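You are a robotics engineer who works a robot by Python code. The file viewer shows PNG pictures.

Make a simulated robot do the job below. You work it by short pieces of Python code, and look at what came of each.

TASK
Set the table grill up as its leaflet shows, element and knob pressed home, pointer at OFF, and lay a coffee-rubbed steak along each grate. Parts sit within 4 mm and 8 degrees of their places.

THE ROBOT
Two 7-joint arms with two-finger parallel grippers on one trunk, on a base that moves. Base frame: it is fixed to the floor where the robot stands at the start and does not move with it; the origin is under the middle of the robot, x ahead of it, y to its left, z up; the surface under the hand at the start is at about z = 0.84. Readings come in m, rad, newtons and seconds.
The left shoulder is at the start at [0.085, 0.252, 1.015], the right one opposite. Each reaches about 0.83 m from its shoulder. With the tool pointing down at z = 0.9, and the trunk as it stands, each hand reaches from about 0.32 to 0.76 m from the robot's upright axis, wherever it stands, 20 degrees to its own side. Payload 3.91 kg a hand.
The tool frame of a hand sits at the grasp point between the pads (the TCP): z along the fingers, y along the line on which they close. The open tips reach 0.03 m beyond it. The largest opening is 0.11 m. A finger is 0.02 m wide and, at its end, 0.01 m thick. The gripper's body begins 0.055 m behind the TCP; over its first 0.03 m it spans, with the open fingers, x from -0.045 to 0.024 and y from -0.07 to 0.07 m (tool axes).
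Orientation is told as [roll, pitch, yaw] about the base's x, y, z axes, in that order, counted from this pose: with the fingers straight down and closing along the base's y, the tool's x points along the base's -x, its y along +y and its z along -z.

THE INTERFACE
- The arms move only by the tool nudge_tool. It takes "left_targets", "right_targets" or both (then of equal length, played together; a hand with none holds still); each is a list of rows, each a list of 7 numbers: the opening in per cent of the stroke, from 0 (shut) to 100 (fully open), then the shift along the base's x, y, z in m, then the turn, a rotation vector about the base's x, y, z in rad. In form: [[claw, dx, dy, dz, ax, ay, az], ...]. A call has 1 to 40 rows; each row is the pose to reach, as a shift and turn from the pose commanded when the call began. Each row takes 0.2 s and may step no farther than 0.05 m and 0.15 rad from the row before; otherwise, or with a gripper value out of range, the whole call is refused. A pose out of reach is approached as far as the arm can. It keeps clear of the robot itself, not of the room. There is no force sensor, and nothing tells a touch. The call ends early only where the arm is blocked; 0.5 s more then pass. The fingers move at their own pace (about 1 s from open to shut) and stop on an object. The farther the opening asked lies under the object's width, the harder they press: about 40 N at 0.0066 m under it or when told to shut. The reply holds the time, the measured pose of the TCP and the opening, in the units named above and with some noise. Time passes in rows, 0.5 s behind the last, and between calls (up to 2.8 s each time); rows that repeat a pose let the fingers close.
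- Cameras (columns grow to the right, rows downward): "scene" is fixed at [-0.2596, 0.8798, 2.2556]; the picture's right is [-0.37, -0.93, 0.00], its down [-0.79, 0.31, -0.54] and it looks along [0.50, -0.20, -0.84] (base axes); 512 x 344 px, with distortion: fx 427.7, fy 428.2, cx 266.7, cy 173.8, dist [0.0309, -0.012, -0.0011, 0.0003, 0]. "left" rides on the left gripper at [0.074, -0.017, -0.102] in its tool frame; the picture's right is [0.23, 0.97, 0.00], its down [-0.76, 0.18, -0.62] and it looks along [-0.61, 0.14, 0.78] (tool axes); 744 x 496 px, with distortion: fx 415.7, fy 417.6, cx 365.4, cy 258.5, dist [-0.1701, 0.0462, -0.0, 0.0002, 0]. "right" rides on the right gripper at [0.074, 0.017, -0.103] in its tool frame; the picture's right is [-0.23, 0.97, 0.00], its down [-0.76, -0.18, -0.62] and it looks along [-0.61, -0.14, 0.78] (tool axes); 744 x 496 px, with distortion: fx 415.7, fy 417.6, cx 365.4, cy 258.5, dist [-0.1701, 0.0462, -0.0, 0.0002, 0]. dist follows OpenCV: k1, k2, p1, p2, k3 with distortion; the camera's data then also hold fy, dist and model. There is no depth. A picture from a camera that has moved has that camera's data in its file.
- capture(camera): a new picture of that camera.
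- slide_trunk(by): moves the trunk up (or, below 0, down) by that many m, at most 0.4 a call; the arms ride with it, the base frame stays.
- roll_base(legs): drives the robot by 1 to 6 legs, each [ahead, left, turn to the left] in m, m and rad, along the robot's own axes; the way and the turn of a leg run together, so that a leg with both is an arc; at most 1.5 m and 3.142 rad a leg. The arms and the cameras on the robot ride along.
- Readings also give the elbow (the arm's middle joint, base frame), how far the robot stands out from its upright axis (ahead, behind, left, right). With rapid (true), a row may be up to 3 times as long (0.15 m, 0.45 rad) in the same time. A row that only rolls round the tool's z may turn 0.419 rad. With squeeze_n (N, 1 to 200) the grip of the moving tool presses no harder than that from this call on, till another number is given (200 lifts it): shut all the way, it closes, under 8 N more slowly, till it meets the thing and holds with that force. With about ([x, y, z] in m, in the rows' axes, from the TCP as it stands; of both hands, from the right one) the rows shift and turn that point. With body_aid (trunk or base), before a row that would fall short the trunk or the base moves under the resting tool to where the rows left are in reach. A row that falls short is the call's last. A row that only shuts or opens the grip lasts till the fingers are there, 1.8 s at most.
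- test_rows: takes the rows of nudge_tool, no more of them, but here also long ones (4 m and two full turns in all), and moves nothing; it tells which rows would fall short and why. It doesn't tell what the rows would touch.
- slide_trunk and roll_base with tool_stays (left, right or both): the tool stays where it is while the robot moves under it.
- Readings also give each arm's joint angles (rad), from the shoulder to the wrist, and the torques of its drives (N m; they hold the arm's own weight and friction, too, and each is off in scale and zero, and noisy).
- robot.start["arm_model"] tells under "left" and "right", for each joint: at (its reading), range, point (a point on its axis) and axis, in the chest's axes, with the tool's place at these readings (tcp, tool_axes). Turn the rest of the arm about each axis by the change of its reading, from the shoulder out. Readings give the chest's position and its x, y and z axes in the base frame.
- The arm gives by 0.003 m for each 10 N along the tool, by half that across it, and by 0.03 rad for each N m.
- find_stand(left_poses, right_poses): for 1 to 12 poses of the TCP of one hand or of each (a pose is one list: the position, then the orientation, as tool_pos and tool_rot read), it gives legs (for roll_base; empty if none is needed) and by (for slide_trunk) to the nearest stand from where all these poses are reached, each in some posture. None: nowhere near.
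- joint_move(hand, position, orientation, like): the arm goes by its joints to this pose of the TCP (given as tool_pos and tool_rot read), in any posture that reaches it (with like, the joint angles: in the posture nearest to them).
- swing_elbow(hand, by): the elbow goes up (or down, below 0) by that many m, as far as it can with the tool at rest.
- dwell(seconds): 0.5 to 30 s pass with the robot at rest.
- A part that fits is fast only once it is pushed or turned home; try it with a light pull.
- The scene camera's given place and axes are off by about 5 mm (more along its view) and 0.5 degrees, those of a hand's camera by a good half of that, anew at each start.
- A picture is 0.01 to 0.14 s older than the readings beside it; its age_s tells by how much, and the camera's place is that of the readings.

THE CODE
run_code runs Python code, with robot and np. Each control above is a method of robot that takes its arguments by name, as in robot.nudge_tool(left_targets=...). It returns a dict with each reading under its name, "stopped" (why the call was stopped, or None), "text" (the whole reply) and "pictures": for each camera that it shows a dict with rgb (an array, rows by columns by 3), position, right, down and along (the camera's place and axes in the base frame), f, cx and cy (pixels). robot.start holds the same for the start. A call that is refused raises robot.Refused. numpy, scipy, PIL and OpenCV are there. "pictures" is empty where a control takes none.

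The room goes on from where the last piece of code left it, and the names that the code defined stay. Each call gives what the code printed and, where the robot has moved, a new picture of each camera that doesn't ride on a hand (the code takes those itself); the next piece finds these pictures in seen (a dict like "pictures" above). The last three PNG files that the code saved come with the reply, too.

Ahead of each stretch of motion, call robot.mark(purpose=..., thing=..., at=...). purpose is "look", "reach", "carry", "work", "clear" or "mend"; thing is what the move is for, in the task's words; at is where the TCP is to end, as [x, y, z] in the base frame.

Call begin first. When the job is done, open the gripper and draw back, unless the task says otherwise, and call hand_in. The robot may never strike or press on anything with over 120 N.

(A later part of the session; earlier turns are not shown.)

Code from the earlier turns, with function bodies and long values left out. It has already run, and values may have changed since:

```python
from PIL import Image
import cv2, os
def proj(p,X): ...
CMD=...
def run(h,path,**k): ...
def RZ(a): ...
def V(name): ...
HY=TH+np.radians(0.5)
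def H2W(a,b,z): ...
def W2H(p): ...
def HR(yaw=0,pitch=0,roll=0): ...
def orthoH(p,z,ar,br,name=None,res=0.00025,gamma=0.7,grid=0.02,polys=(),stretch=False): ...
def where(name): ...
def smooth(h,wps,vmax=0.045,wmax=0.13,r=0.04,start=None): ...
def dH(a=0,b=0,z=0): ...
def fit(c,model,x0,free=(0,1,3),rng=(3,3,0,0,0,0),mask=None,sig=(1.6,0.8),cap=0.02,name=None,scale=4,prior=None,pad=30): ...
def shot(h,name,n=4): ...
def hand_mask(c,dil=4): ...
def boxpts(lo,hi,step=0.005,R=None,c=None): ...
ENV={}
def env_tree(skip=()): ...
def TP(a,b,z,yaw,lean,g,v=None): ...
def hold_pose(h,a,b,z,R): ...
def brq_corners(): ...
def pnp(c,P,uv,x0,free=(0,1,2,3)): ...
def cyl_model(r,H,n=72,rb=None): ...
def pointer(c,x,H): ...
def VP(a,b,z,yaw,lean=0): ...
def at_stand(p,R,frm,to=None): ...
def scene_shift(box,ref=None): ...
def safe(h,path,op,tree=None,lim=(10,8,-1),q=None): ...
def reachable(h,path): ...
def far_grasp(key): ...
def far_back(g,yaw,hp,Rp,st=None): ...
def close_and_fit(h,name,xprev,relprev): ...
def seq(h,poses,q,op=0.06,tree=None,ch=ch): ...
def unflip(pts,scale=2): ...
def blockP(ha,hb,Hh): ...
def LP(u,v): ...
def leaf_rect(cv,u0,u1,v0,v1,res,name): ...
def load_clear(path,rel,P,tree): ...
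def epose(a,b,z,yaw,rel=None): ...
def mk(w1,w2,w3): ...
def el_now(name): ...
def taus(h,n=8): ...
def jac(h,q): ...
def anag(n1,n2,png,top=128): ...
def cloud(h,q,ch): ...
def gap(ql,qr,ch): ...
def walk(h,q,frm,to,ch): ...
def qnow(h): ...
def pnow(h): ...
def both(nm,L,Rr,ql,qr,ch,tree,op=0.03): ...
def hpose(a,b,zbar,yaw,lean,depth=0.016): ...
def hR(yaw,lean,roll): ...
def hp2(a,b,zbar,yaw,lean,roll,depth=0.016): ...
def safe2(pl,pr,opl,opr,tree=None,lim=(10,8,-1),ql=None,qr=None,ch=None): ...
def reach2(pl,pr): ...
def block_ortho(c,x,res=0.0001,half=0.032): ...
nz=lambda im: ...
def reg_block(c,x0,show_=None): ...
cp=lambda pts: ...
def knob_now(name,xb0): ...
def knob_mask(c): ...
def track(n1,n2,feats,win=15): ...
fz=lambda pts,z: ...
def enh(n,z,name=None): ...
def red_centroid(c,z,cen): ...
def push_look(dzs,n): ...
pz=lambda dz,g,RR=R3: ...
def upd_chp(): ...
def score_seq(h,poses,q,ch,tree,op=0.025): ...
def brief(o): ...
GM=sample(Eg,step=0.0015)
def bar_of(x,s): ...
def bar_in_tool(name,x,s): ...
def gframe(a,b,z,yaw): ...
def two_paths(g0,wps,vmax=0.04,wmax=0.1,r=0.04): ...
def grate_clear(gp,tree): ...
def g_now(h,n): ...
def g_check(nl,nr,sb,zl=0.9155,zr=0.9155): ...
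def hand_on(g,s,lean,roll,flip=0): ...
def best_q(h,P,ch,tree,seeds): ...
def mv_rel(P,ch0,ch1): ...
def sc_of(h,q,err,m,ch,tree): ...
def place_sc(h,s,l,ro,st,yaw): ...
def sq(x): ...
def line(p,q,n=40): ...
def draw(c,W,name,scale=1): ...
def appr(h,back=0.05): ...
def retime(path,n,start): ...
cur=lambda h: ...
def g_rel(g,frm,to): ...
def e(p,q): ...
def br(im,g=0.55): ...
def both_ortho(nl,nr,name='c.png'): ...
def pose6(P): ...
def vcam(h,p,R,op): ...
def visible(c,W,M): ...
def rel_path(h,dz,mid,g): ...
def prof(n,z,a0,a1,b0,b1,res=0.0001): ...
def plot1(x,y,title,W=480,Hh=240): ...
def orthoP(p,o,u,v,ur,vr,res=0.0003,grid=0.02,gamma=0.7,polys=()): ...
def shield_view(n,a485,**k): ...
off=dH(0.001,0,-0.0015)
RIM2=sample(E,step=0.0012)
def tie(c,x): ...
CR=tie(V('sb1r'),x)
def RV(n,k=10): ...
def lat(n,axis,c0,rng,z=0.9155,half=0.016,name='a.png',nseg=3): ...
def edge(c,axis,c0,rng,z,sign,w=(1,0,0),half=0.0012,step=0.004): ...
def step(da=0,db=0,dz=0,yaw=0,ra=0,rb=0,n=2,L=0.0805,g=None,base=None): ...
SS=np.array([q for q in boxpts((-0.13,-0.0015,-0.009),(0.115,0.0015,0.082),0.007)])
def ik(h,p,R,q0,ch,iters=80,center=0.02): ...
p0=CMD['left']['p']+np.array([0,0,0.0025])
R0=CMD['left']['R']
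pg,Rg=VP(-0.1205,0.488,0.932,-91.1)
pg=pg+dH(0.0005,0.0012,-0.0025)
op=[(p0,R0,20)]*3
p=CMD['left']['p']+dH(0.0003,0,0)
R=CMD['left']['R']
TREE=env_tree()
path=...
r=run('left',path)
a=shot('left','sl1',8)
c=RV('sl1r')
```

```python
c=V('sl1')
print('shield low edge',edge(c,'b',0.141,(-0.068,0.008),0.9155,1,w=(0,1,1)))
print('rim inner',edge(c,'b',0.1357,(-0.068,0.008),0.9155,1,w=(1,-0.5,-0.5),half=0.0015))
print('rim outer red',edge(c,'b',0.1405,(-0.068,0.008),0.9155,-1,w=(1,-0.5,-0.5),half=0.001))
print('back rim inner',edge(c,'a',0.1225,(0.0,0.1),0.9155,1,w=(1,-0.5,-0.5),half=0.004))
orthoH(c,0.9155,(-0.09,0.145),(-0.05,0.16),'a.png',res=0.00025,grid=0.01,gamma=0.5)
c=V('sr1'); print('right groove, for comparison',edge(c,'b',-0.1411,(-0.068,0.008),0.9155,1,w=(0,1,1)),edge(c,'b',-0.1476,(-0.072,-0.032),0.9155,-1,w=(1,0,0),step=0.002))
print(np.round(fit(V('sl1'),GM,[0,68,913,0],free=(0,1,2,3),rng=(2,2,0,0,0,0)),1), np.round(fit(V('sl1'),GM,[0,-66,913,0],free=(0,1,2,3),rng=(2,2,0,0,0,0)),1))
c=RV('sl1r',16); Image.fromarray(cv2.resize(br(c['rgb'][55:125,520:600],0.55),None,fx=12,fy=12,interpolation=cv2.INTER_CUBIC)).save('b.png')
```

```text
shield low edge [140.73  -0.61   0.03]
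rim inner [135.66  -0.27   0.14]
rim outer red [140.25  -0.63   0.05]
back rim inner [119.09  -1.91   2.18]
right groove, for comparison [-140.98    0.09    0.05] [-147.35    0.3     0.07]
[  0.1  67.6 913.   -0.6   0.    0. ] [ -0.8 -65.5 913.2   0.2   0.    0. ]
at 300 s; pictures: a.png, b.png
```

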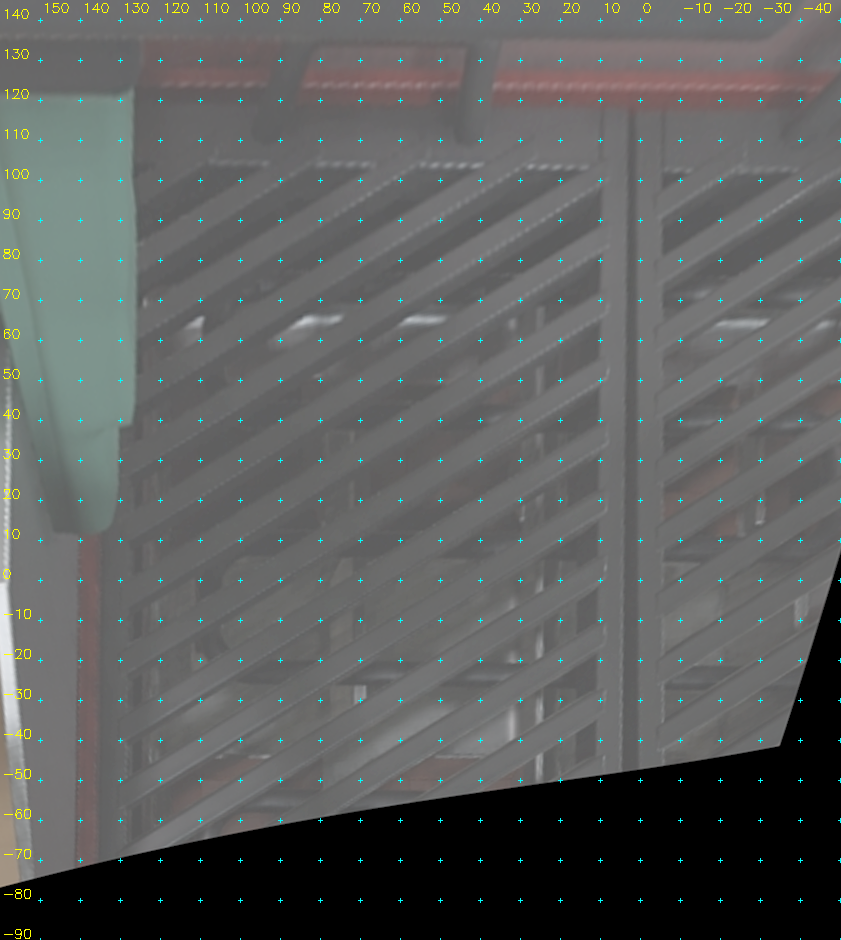

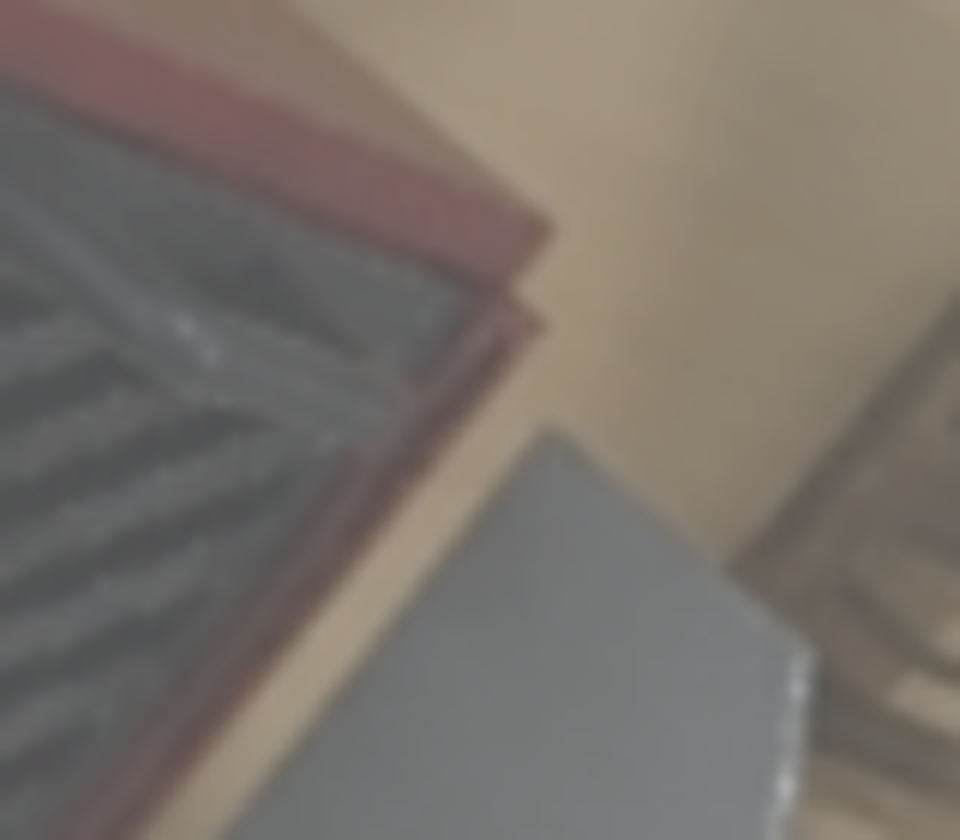

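```python
r=run('left',step(-3.5,1.0,-6.0,yaw=0.3,rb=-0.9,n=2,L=0.083))
a=shot('left','sl2',12); where('sl2'); c=RV('sl2r')
Image.fromarray(orthoP(c,(0,0.1398,0),(1,0,0),(0,0,1),(-0.15,0.15),(0.90,1.03),res=0.0002,grid=0.01,gamma=0.6)).save('c.png')
lat('sl2','b',0.141,(-0.066,0.0),name='b.png'); c=V('sl2')
print('shield low edge',edge(c,'b',0.1412,(-0.072,0.0),0.9155,1,w=(0,1,1),half=0.0015))
print('rim inner',edge(c,'b',0.1357,(-0.072,0.0),0.9155,1,w=(1,-0.5,-0.5),half=0.0015))
print('rim outer red',edge(c,'b',0.1402,(-0.072,0.0),0.9155,-1,w=(1,-0.5,-0.5),half=0.0012))
```

```text
left pos [0.4022 0.6099 0.9983] rpy [-0.001 -0.013  0.318] w 0.0018 err mm [ 0.4 -0.5 -2.2] deg [-0.1   0.13 -0.08]
   q [ 2.171  1.007 -1.325  2.314  1.803 -1.768  1.485] tau [11.12 -1.1   7.18 -0.96  0.01  0.05 -0.16]
sl2 tool(cam) H [ -15.5  140.9 1003.6] rpy [-0.03 -0.77 -0.03] minus reading [ 0.6 -0.5  5.3] minus cmd [ 0.8 -1.1  3.1]
cam [ -92.2  123.3 1104.1]
shield low edge [140.07  -0.09   0.02]
rim inner [134.47  -0.18   0.08]
rim outer red [139.34  -0.17   0.06]
at 301 s; pictures: scene, c.png, b.png
```

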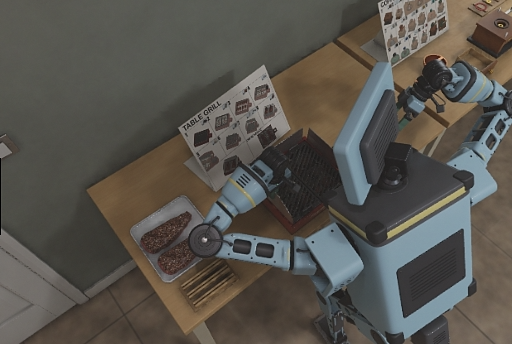

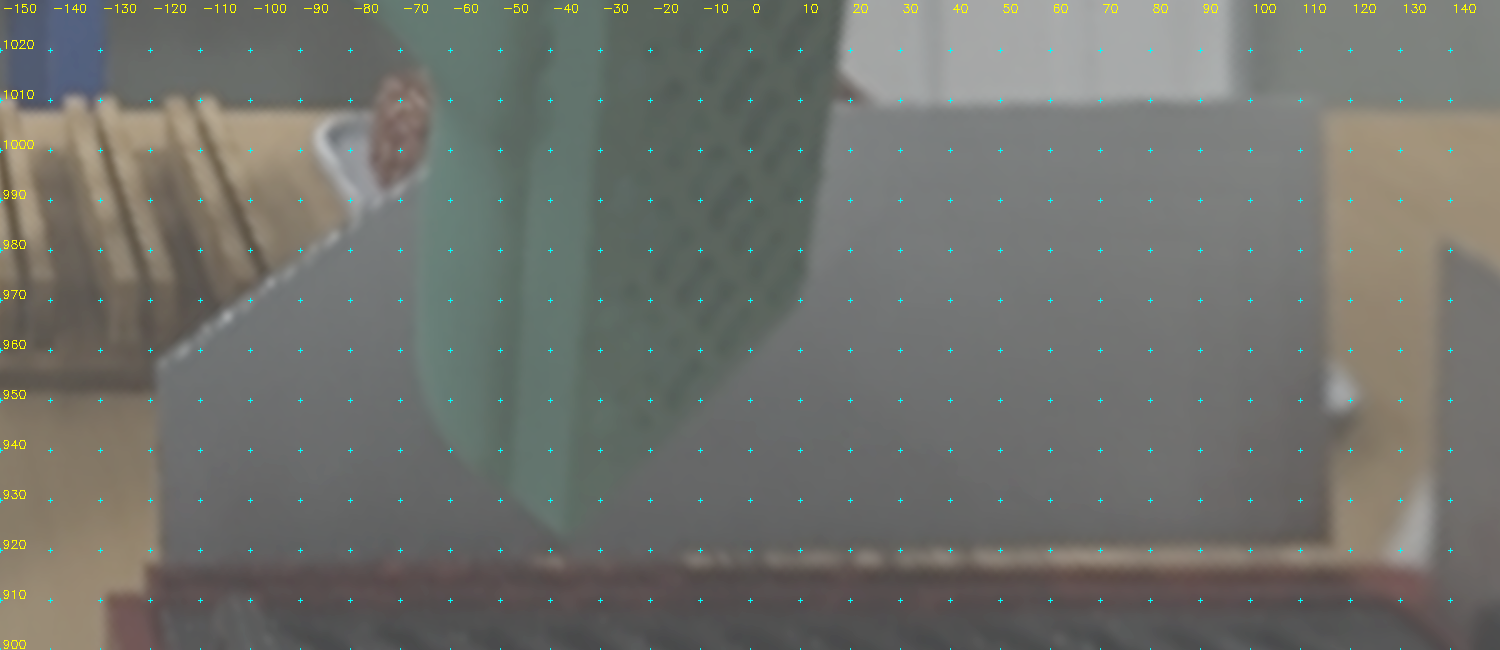

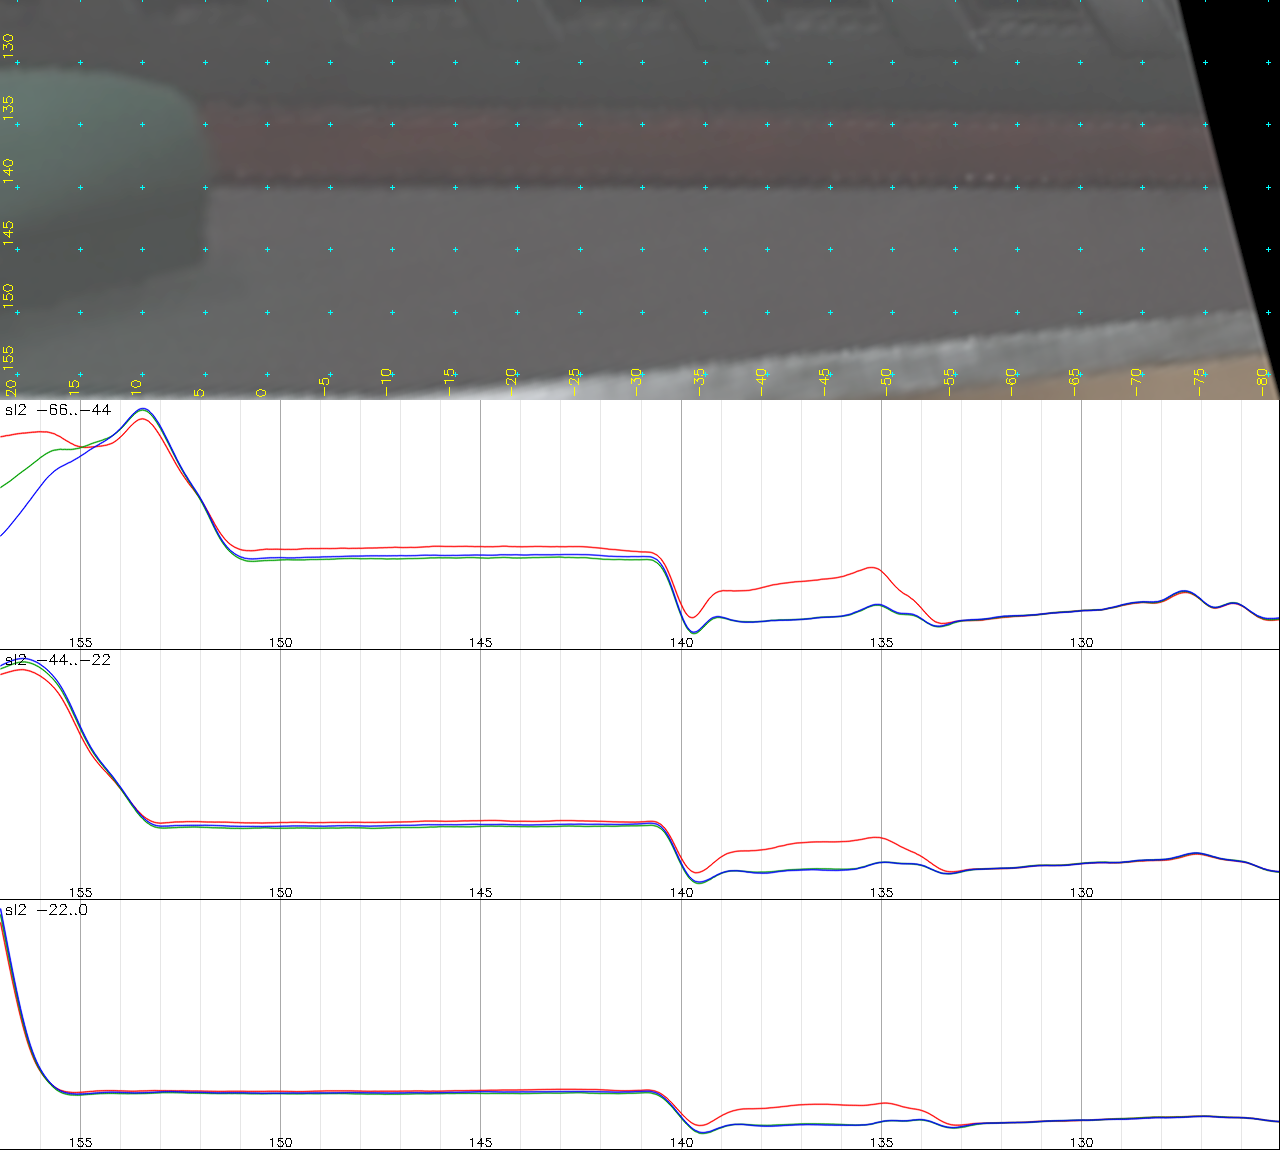

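```python
c=RV('sl2r',20); c0=dict(CR)
def shift(A,B):
    A=cv2.GaussianBlur(A.astype(np.float32).mean(2),(0,0),0.8); B=cv2.GaussianBlur(B.astype(np.float32).mean(2),(0,0),0.8); M=np.eye(2,3,dtype=np.float32)
    cc,M=cv2.findTransformECC(A,B,M,cv2.MOTION_TRANSLATION,(3,100,1e-6)); return np.round([M[0,2],M[1,2],cc],2)
print('drift px',shift(c0['rgb'][30:130,440:545],c['rgb'][30:130,440:545]),shift(c0['rgb'][50:170,240:320],c['rgb'][50:170,240:320]))
def ov(c,pts,box,s=14):
    im=cv2.resize(br(c['rgb'][box[1]:box[3],box[0]:box[2]],0.55),None,fx=s,fy=s,interpolation=cv2.INTER_CUBIC).copy()
    for q in pts:
        u=proj(c,H2W(*(np.array(q)/1000))); cv2.drawMarker(im,tuple(np.round((u-box[:2]+0.5)*s).astype(int).tolist()),(0,255,0),cv2.MARKER_CROSS,7,1)
    return im
pts=[(-123.3,147.5,915.5),(-123.3,135,915.5),(-119.5,141,915.5),(-100,141,915.5),(-100,147.5,915.5),(-100,135,915.5)]
pts2=[(119.5,141,915.5),(136,147.5,915.5),(123.5,135,915.5),(100,141,915.5)]
Image.fromarray(np.vstack([np.hstack([ov(k,pts,np.array([535,60,585,105])) for k in (c0,c)]),np.hstack([ov(k,pts2,np.array([440,195,490,235])) for k in (c0,c)])])).save('a.png')
xp=fit(V('pk0'),RIM2,[0,-1.5,915.5,0],free=(0,1,2,3,4,5),rng=(2,2,0,0,0,0),sig=(1.2,0.7)); print(np.round(xp,2)); CP=tie(V('pk0'),xp)
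o1=orthoH(CP,0.913,(-0.13,0.14),(-0.01,0.155),None,res=0.00025,grid=0.01,gamma=0.5); o2=orthoH(V('sl2'),0.9145,(-0.13,0.14),(-0.01,0.155),None,res=0.00025,grid=0.01,gamma=0.5)
Image.fromarray(np.hstack([o1,o2])).save('b.png')
```

```text
drift px [0.35 0.16 0.78] [-0.37 -0.08  0.98]
[ -0.9   -1.16 914.89  -0.23  -0.41  -0.21]
at 301 s; pictures: a.png, b.png
```

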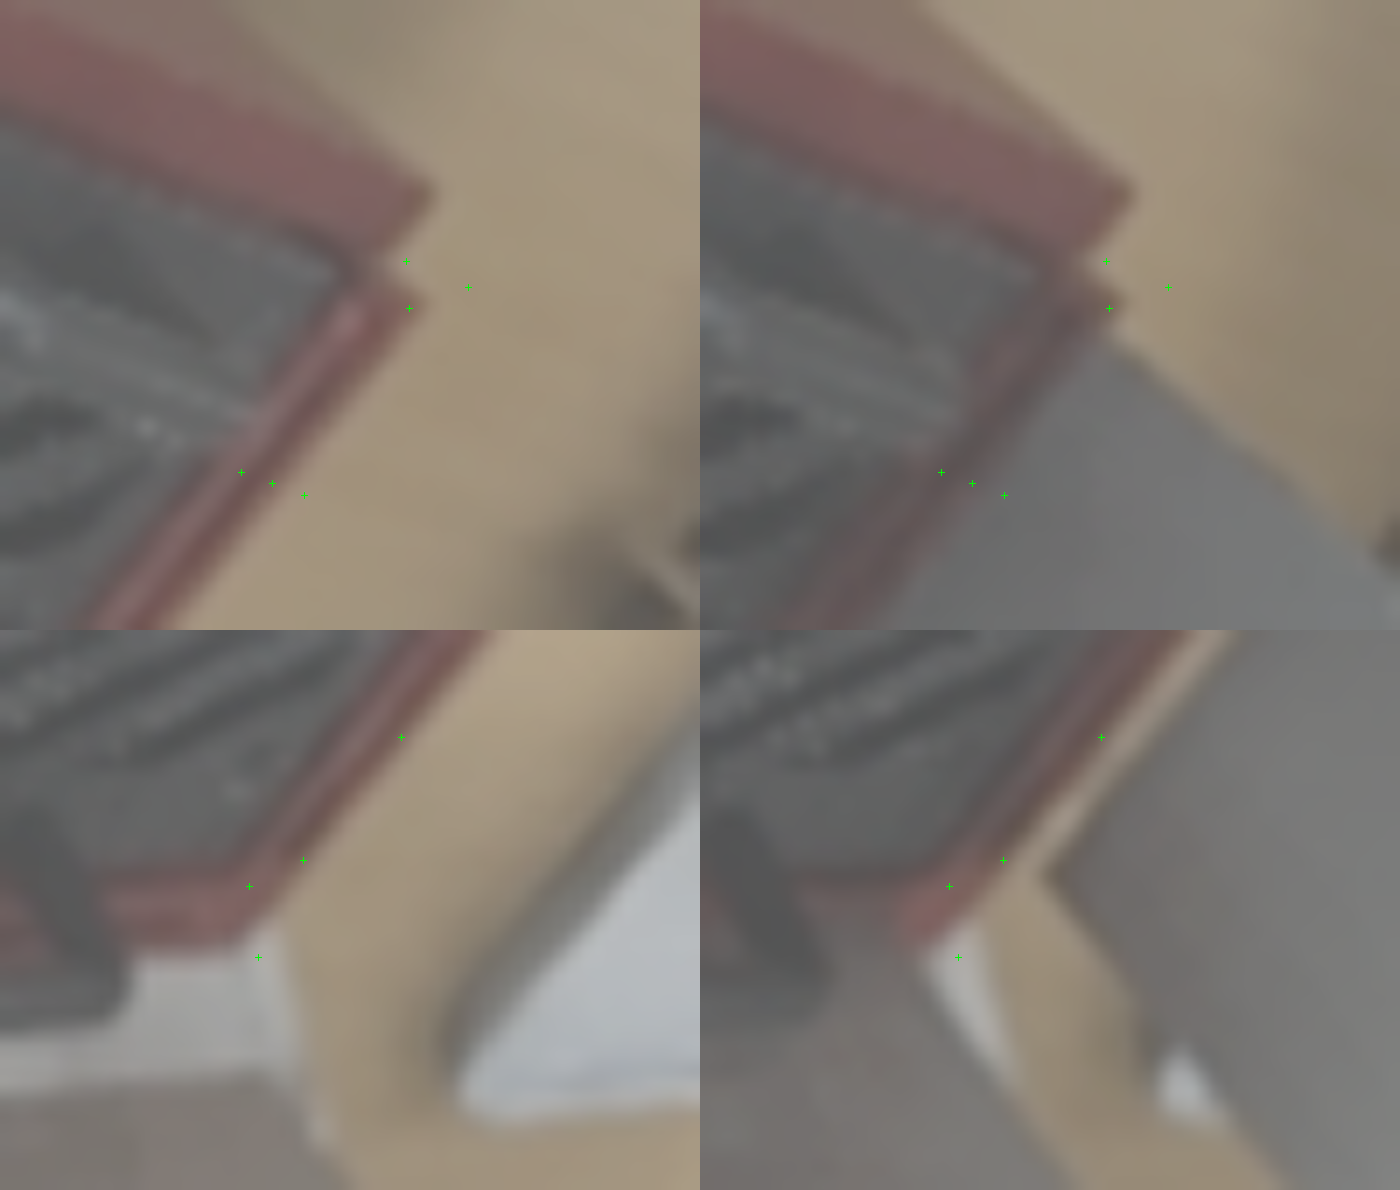

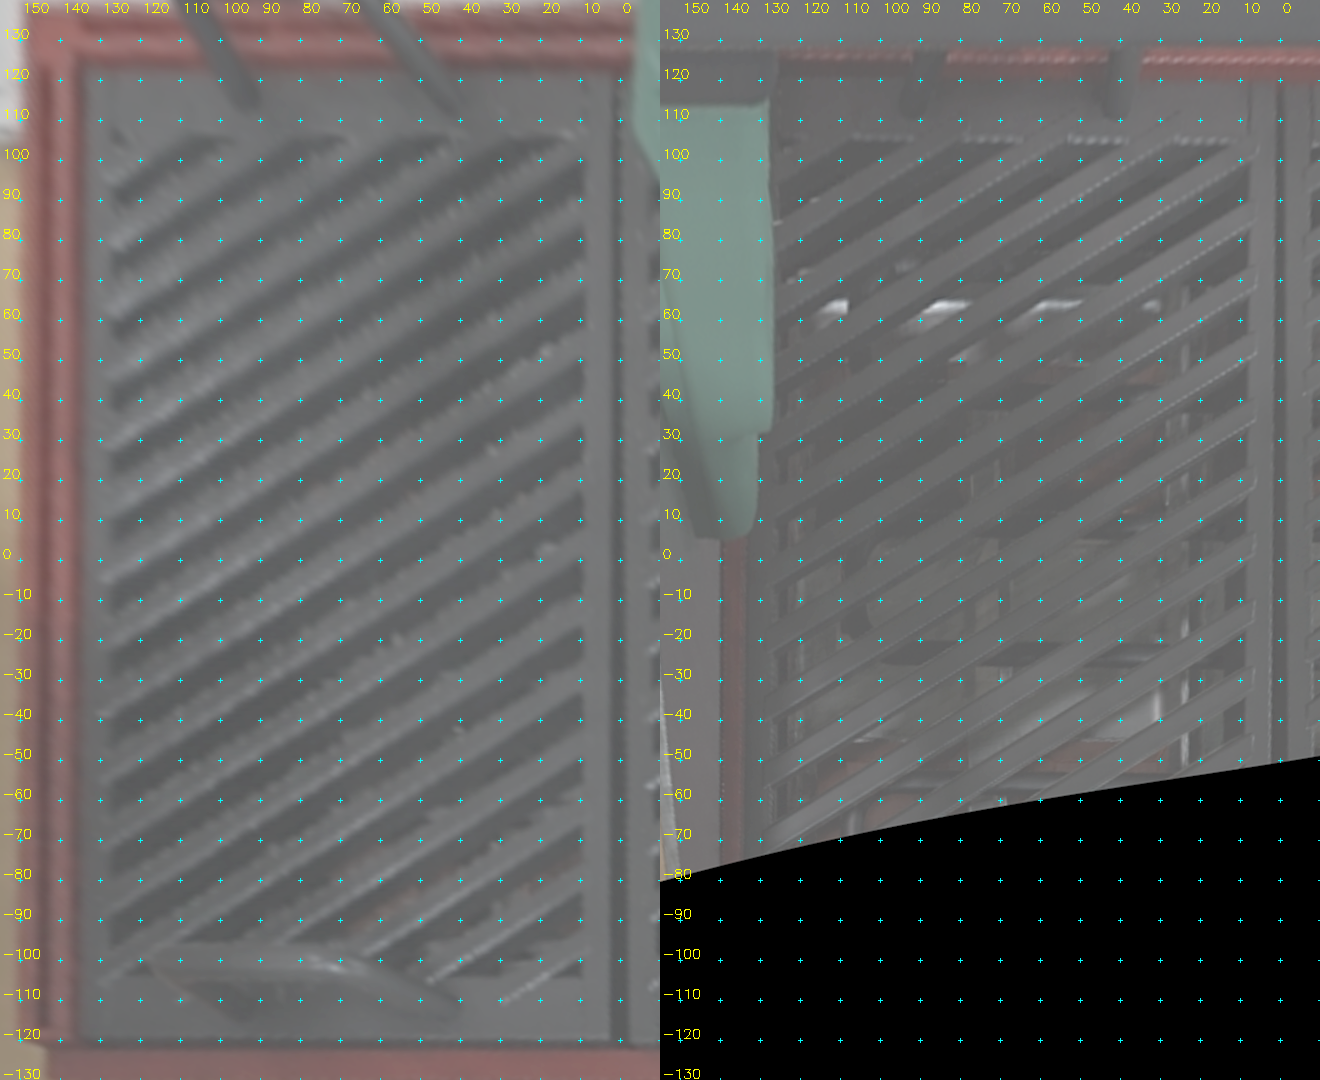

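```python
p1=step(2.2,0.25,0,n=2,L=0.083); p2=step(0,0,-9,n=3,base=p1[-1],L=0.083)
r=run('left',p1+p2)
a=shot('left','sl3',8); where('sl3'); c=RV('sl3r')
Image.fromarray(orthoP(c,(0,0.1398,0),(1,0,0),(0,0,1),(-0.15,0.15),(0.90,1.03),res=0.0002,grid=0.01,gamma=0.6)).save('c.png')
lat('sl3','b',0.141,(-0.066,0.0),name='b.png')
```

```text
left pos [0.4048 0.6114 0.9919] rpy [-0.003 -0.014  0.314] w 0.0018 err mm [1.  0.1 0.4] deg [-0.19  0.04 -0.31]
   q [ 2.15   1.011 -1.333  2.314  1.777 -1.756  1.475] tau [11.76 -1.42  7.16 -1.09  0.03 -0.08 -0.1 ]
sl3 tool(cam) H [-13.1 141.8 994.4] rpy [-0.06 -0.77 -0.05] minus reading [ 0.1 -0.2  2.5] minus cmd [ 1.  -0.4  2.9]
cam [ -89.8  124.3 1094.9]
at 302 s; pictures: scene, c.png, b.png
```

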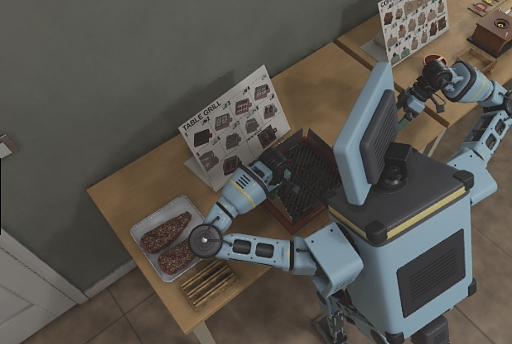

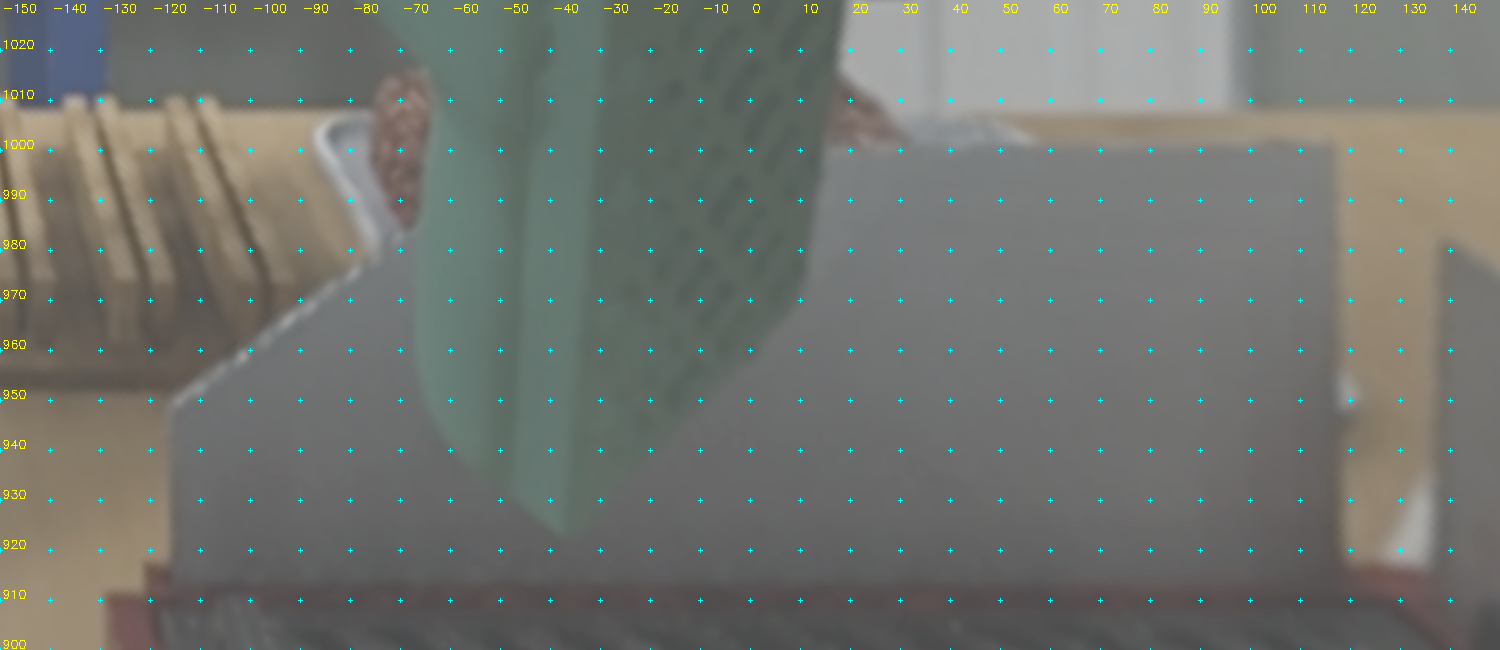

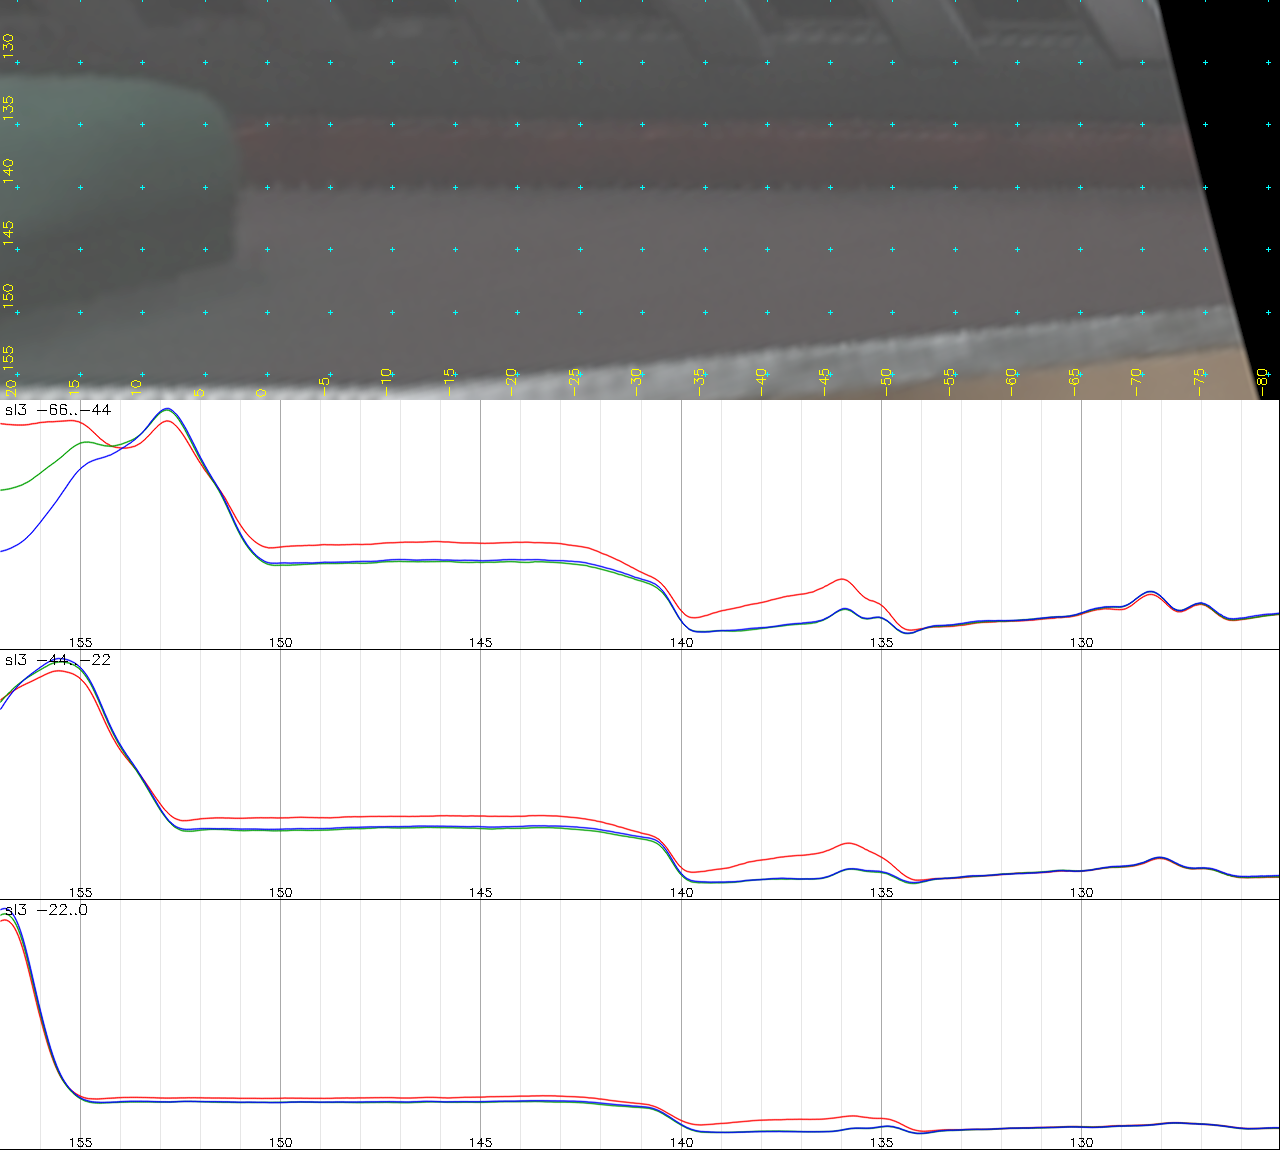

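```python
r=run('left',step(0.3,0,-16,rb=0.85,n=3,L=0.083))
a=shot('left','sl4',6); where('sl4'); c=RV('sl4r')
Image.fromarray(orthoP(c,(0,0.1398,0),(1,0,0),(0,0,1),(-0.15,0.15),(0.89,1.02),res=0.0002,grid=0.01,gamma=0.6)).save('c.png')
```

```text
left pos [0.4035 0.6112 0.9772] rpy [ 0.    -0.003  0.314] w 0.0018 err mm [-1.8 -0.6  1.7] deg [ 0.04 -0.12 -0.31]
   q [ 2.117  1.014 -1.349  2.316  1.745 -1.737  1.468] tau [ 9.79 -0.55  6.29 -0.82  0.24  0.18 -0.2 ]
sl4 tool(cam) H [-11.8 142.8 979.7] rpy [-0.17 -0.11 -0.02] minus reading [2.7 0.6 2.5] minus cmd [0.8 0.5 4.2]
at 303 s; pictures: scene, c.png
```

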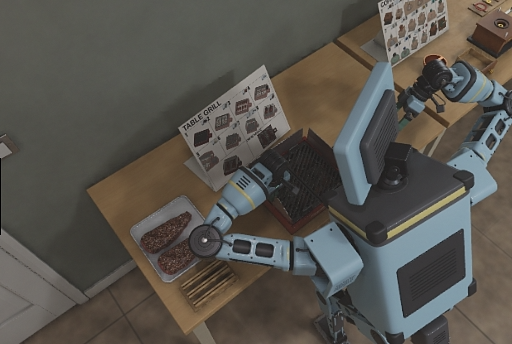

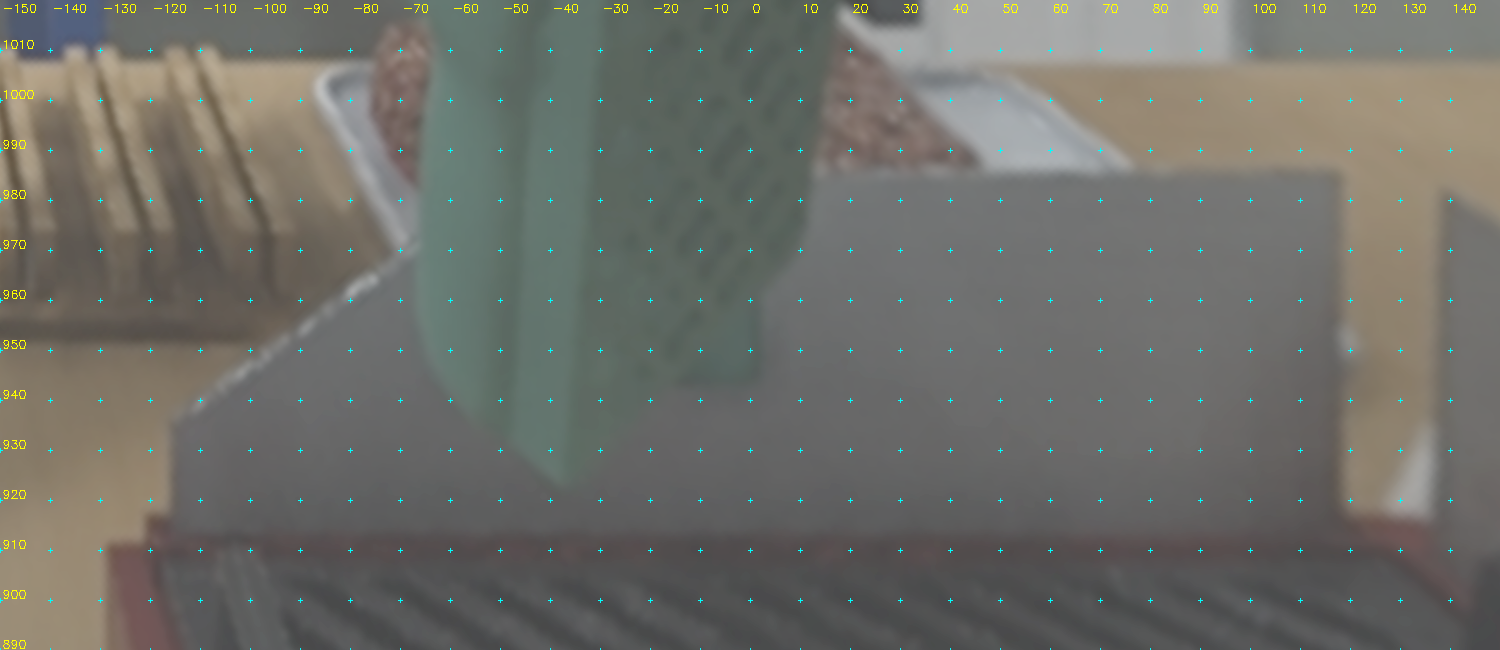

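```python
ar=(-0.01,0.23); br_=(0.34,0.59); res=0.001
def og(n,z): 
    c=V(n); im=orthoH(c,z,ar,br_,None,res=res,grid=0,gamma=1).astype(np.float32); cm=dict(c); cm['rgb']=np.repeat((~hand_mask(c)).astype(np.uint8)[...,None]*255,3,2)
    return im.mean(2),orthoH(cm,z,ar,br_,None,res=res,grid=0,gamma=1)[...,0]>250
def ncc(A,B,w=13):
    f=lambda x:cv2.blur(x,(w,w)); A=A-cv2.GaussianBlur(A,(0,0),3); B=B-cv2.GaussianBlur(B,(0,0),3); return f(A*B)/np.sqrt(f(A*A)*f(B*B)+1e-3)
ims=[]
for n in ('rk1','rk4','sl1','S7'): ims.append(orthoH(V(n if n!='S7' else 'S0'),0.865,ar,br_,None,res=0.00035,grid=0.02,gamma=0.7))
Image.fromarray(np.vstack([np.hstack(ims[:2]),np.hstack(ims[2:])])).save('a.png')
# local patch matching between two views, then triangulation
def match_tri(n1,n2,pts,z0=0.868,w=0.012,sr=0.012):
    out=[]
    for a_,b_ in pts:
        A=orthoH(V(n1),z0,(a_-w,a_+w),(b_-w,b_+w),None,res=0.0005,grid=0,gamma=1); B=orthoH(V(n2),z0,(a_-w-sr,a_+w+sr),(b_-w-sr,b_+w+sr),None,res=0.0005,grid=0,gamma=1)
        M=cv2.matchTemplate(B,A,cv2.TM_CCOEFF_NORMED); k=np.unravel_index(np.argmax(M),M.shape); a2=a_+sr-k[0]*0.0005; b2=b_+sr-k[1]*0.0005
        o1,o2=V(n1)['position'],V(n2)['position']; d1=H2W(a_,b_,z0)-o1; d2=H2W(a2,b2,z0)-o2; t=np.linalg.lstsq(np.c_[d1,-d2],o2-o1,rcond=None)[0]
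        P1,P2=o1+t[0]*d1,o2+t[1]*d2; out.append((np.round(W2H((P1+P2)/2)*1000,1).tolist(),round(float(M.max()),2),round(float(np.linalg.norm(P1-P2)*1000),1)))
    return out
for n2 in ('rk2','sl1'):
    print(n2); [print('  ',o) for o in match_tri('rk1',n2,[(0.05,0.39),(0.052,0.43),(0.055,0.47),(0.055,0.51),(0.15,0.40),(0.155,0.44),(0.155,0.48),(0.16,0.52)])]
```

```text
rk2
   ([38.7, 394.5, 879.2], 0.5, 14.0)
   ([45.4, 436.5, 881.7], 0.85, 1.5)
   ([48.8, 473.8, 880.7], 0.81, 1.8)
   ([49.9, 511.5, 878.8], 0.88, 1.4)
   ([146.0, 401.5, 872.1], 0.83, 2.4)
   ([142.9, 446.0, 881.9], 0.82, 1.5)
   ([145.4, 482.5, 879.0], 0.43, 2.1)
   ([133.7, 530.0, 896.1], 0.0, 10.4)
sl1
   ([54.7, 385.3, 862.2], 0.51, 3.8)
   ([53.3, 431.6, 872.9], 0.31, 6.4)
   ([46.9, 473.5, 875.2], 0.27, 8.6)
   ([53.7, 511.1, 874.1], 0.29, 2.8)
   ([151.8, 400.6, 872.2], 0.45, 8.2)
   ([154.8, 441.0, 872.1], 0.29, 5.0)
   ([151.5, 481.6, 874.1], 0.38, 2.6)
   ([155.9, 520.9, 874.0], 0.33, 1.9)
at 303 s; pictures: a.png
```

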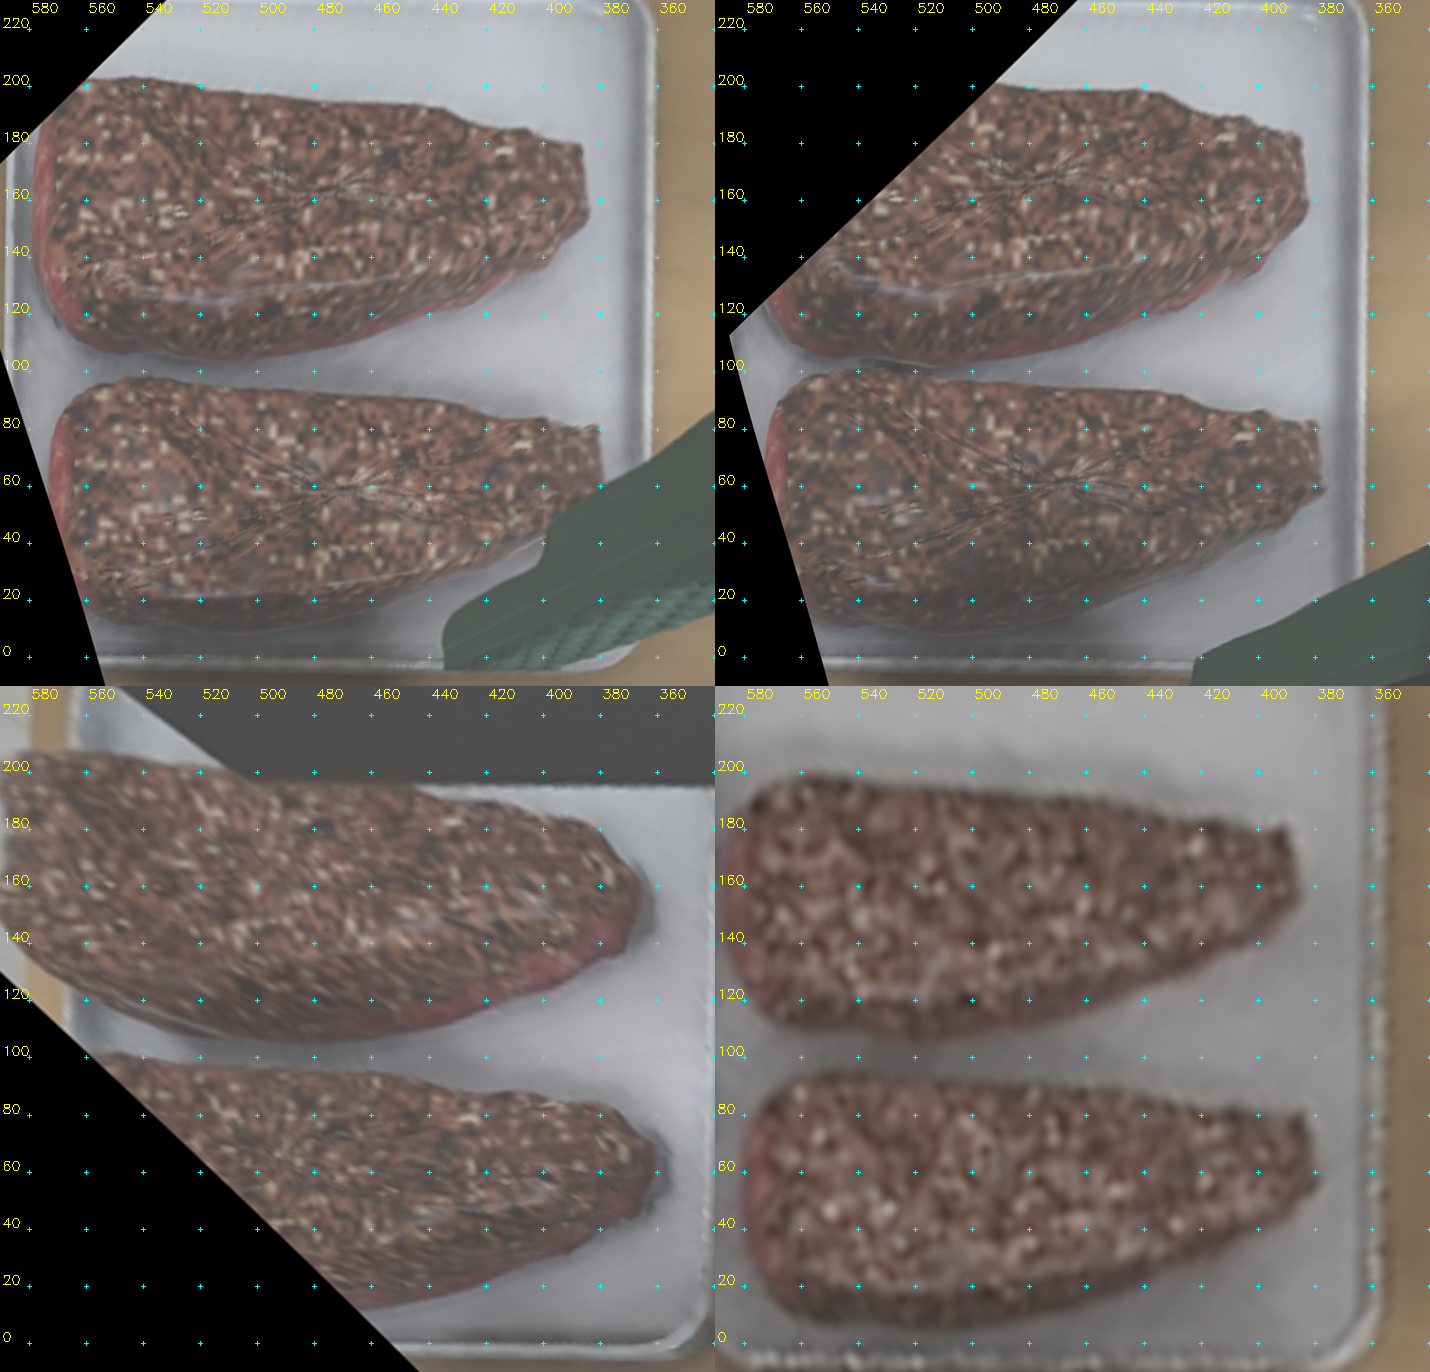

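```python
def undist(c,uv):
    K=np.array([[c['f'],0,c['cx']],[0,c['fy'],c['cy']],[0,0,1]]); return cv2.undistortPoints(np.array(uv,np.float64).reshape(-1,1,2),K,np.array(c['dist'])).reshape(-1,2)
c=V('sb4'); p0=H2W(0.187,0.254,0.844); ux=H2W(0.233,-0.167,0.844)-p0; ux/=np.linalg.norm(ux); uy=H2W(0.340,0.272,1.106)-p0; uy/=np.linalg.norm(uy)
Hh=lambda v:RZ(-HY)@v
ims=[orthoP(V(n),(0.187,0.254,0.844),Hh(ux),Hh(uy),(0.26,0.38),(0.0,0.11),res=0.00016,grid=0,gamma=0.5) for n in ('sb1','sb4','gl_l5','gl_l9')]
Image.fromarray(np.vstack([np.hstack(ims[:2]),np.hstack(ims[2:])])).save('a.png')
```

```text
at 303 s; pictures: a.png
```

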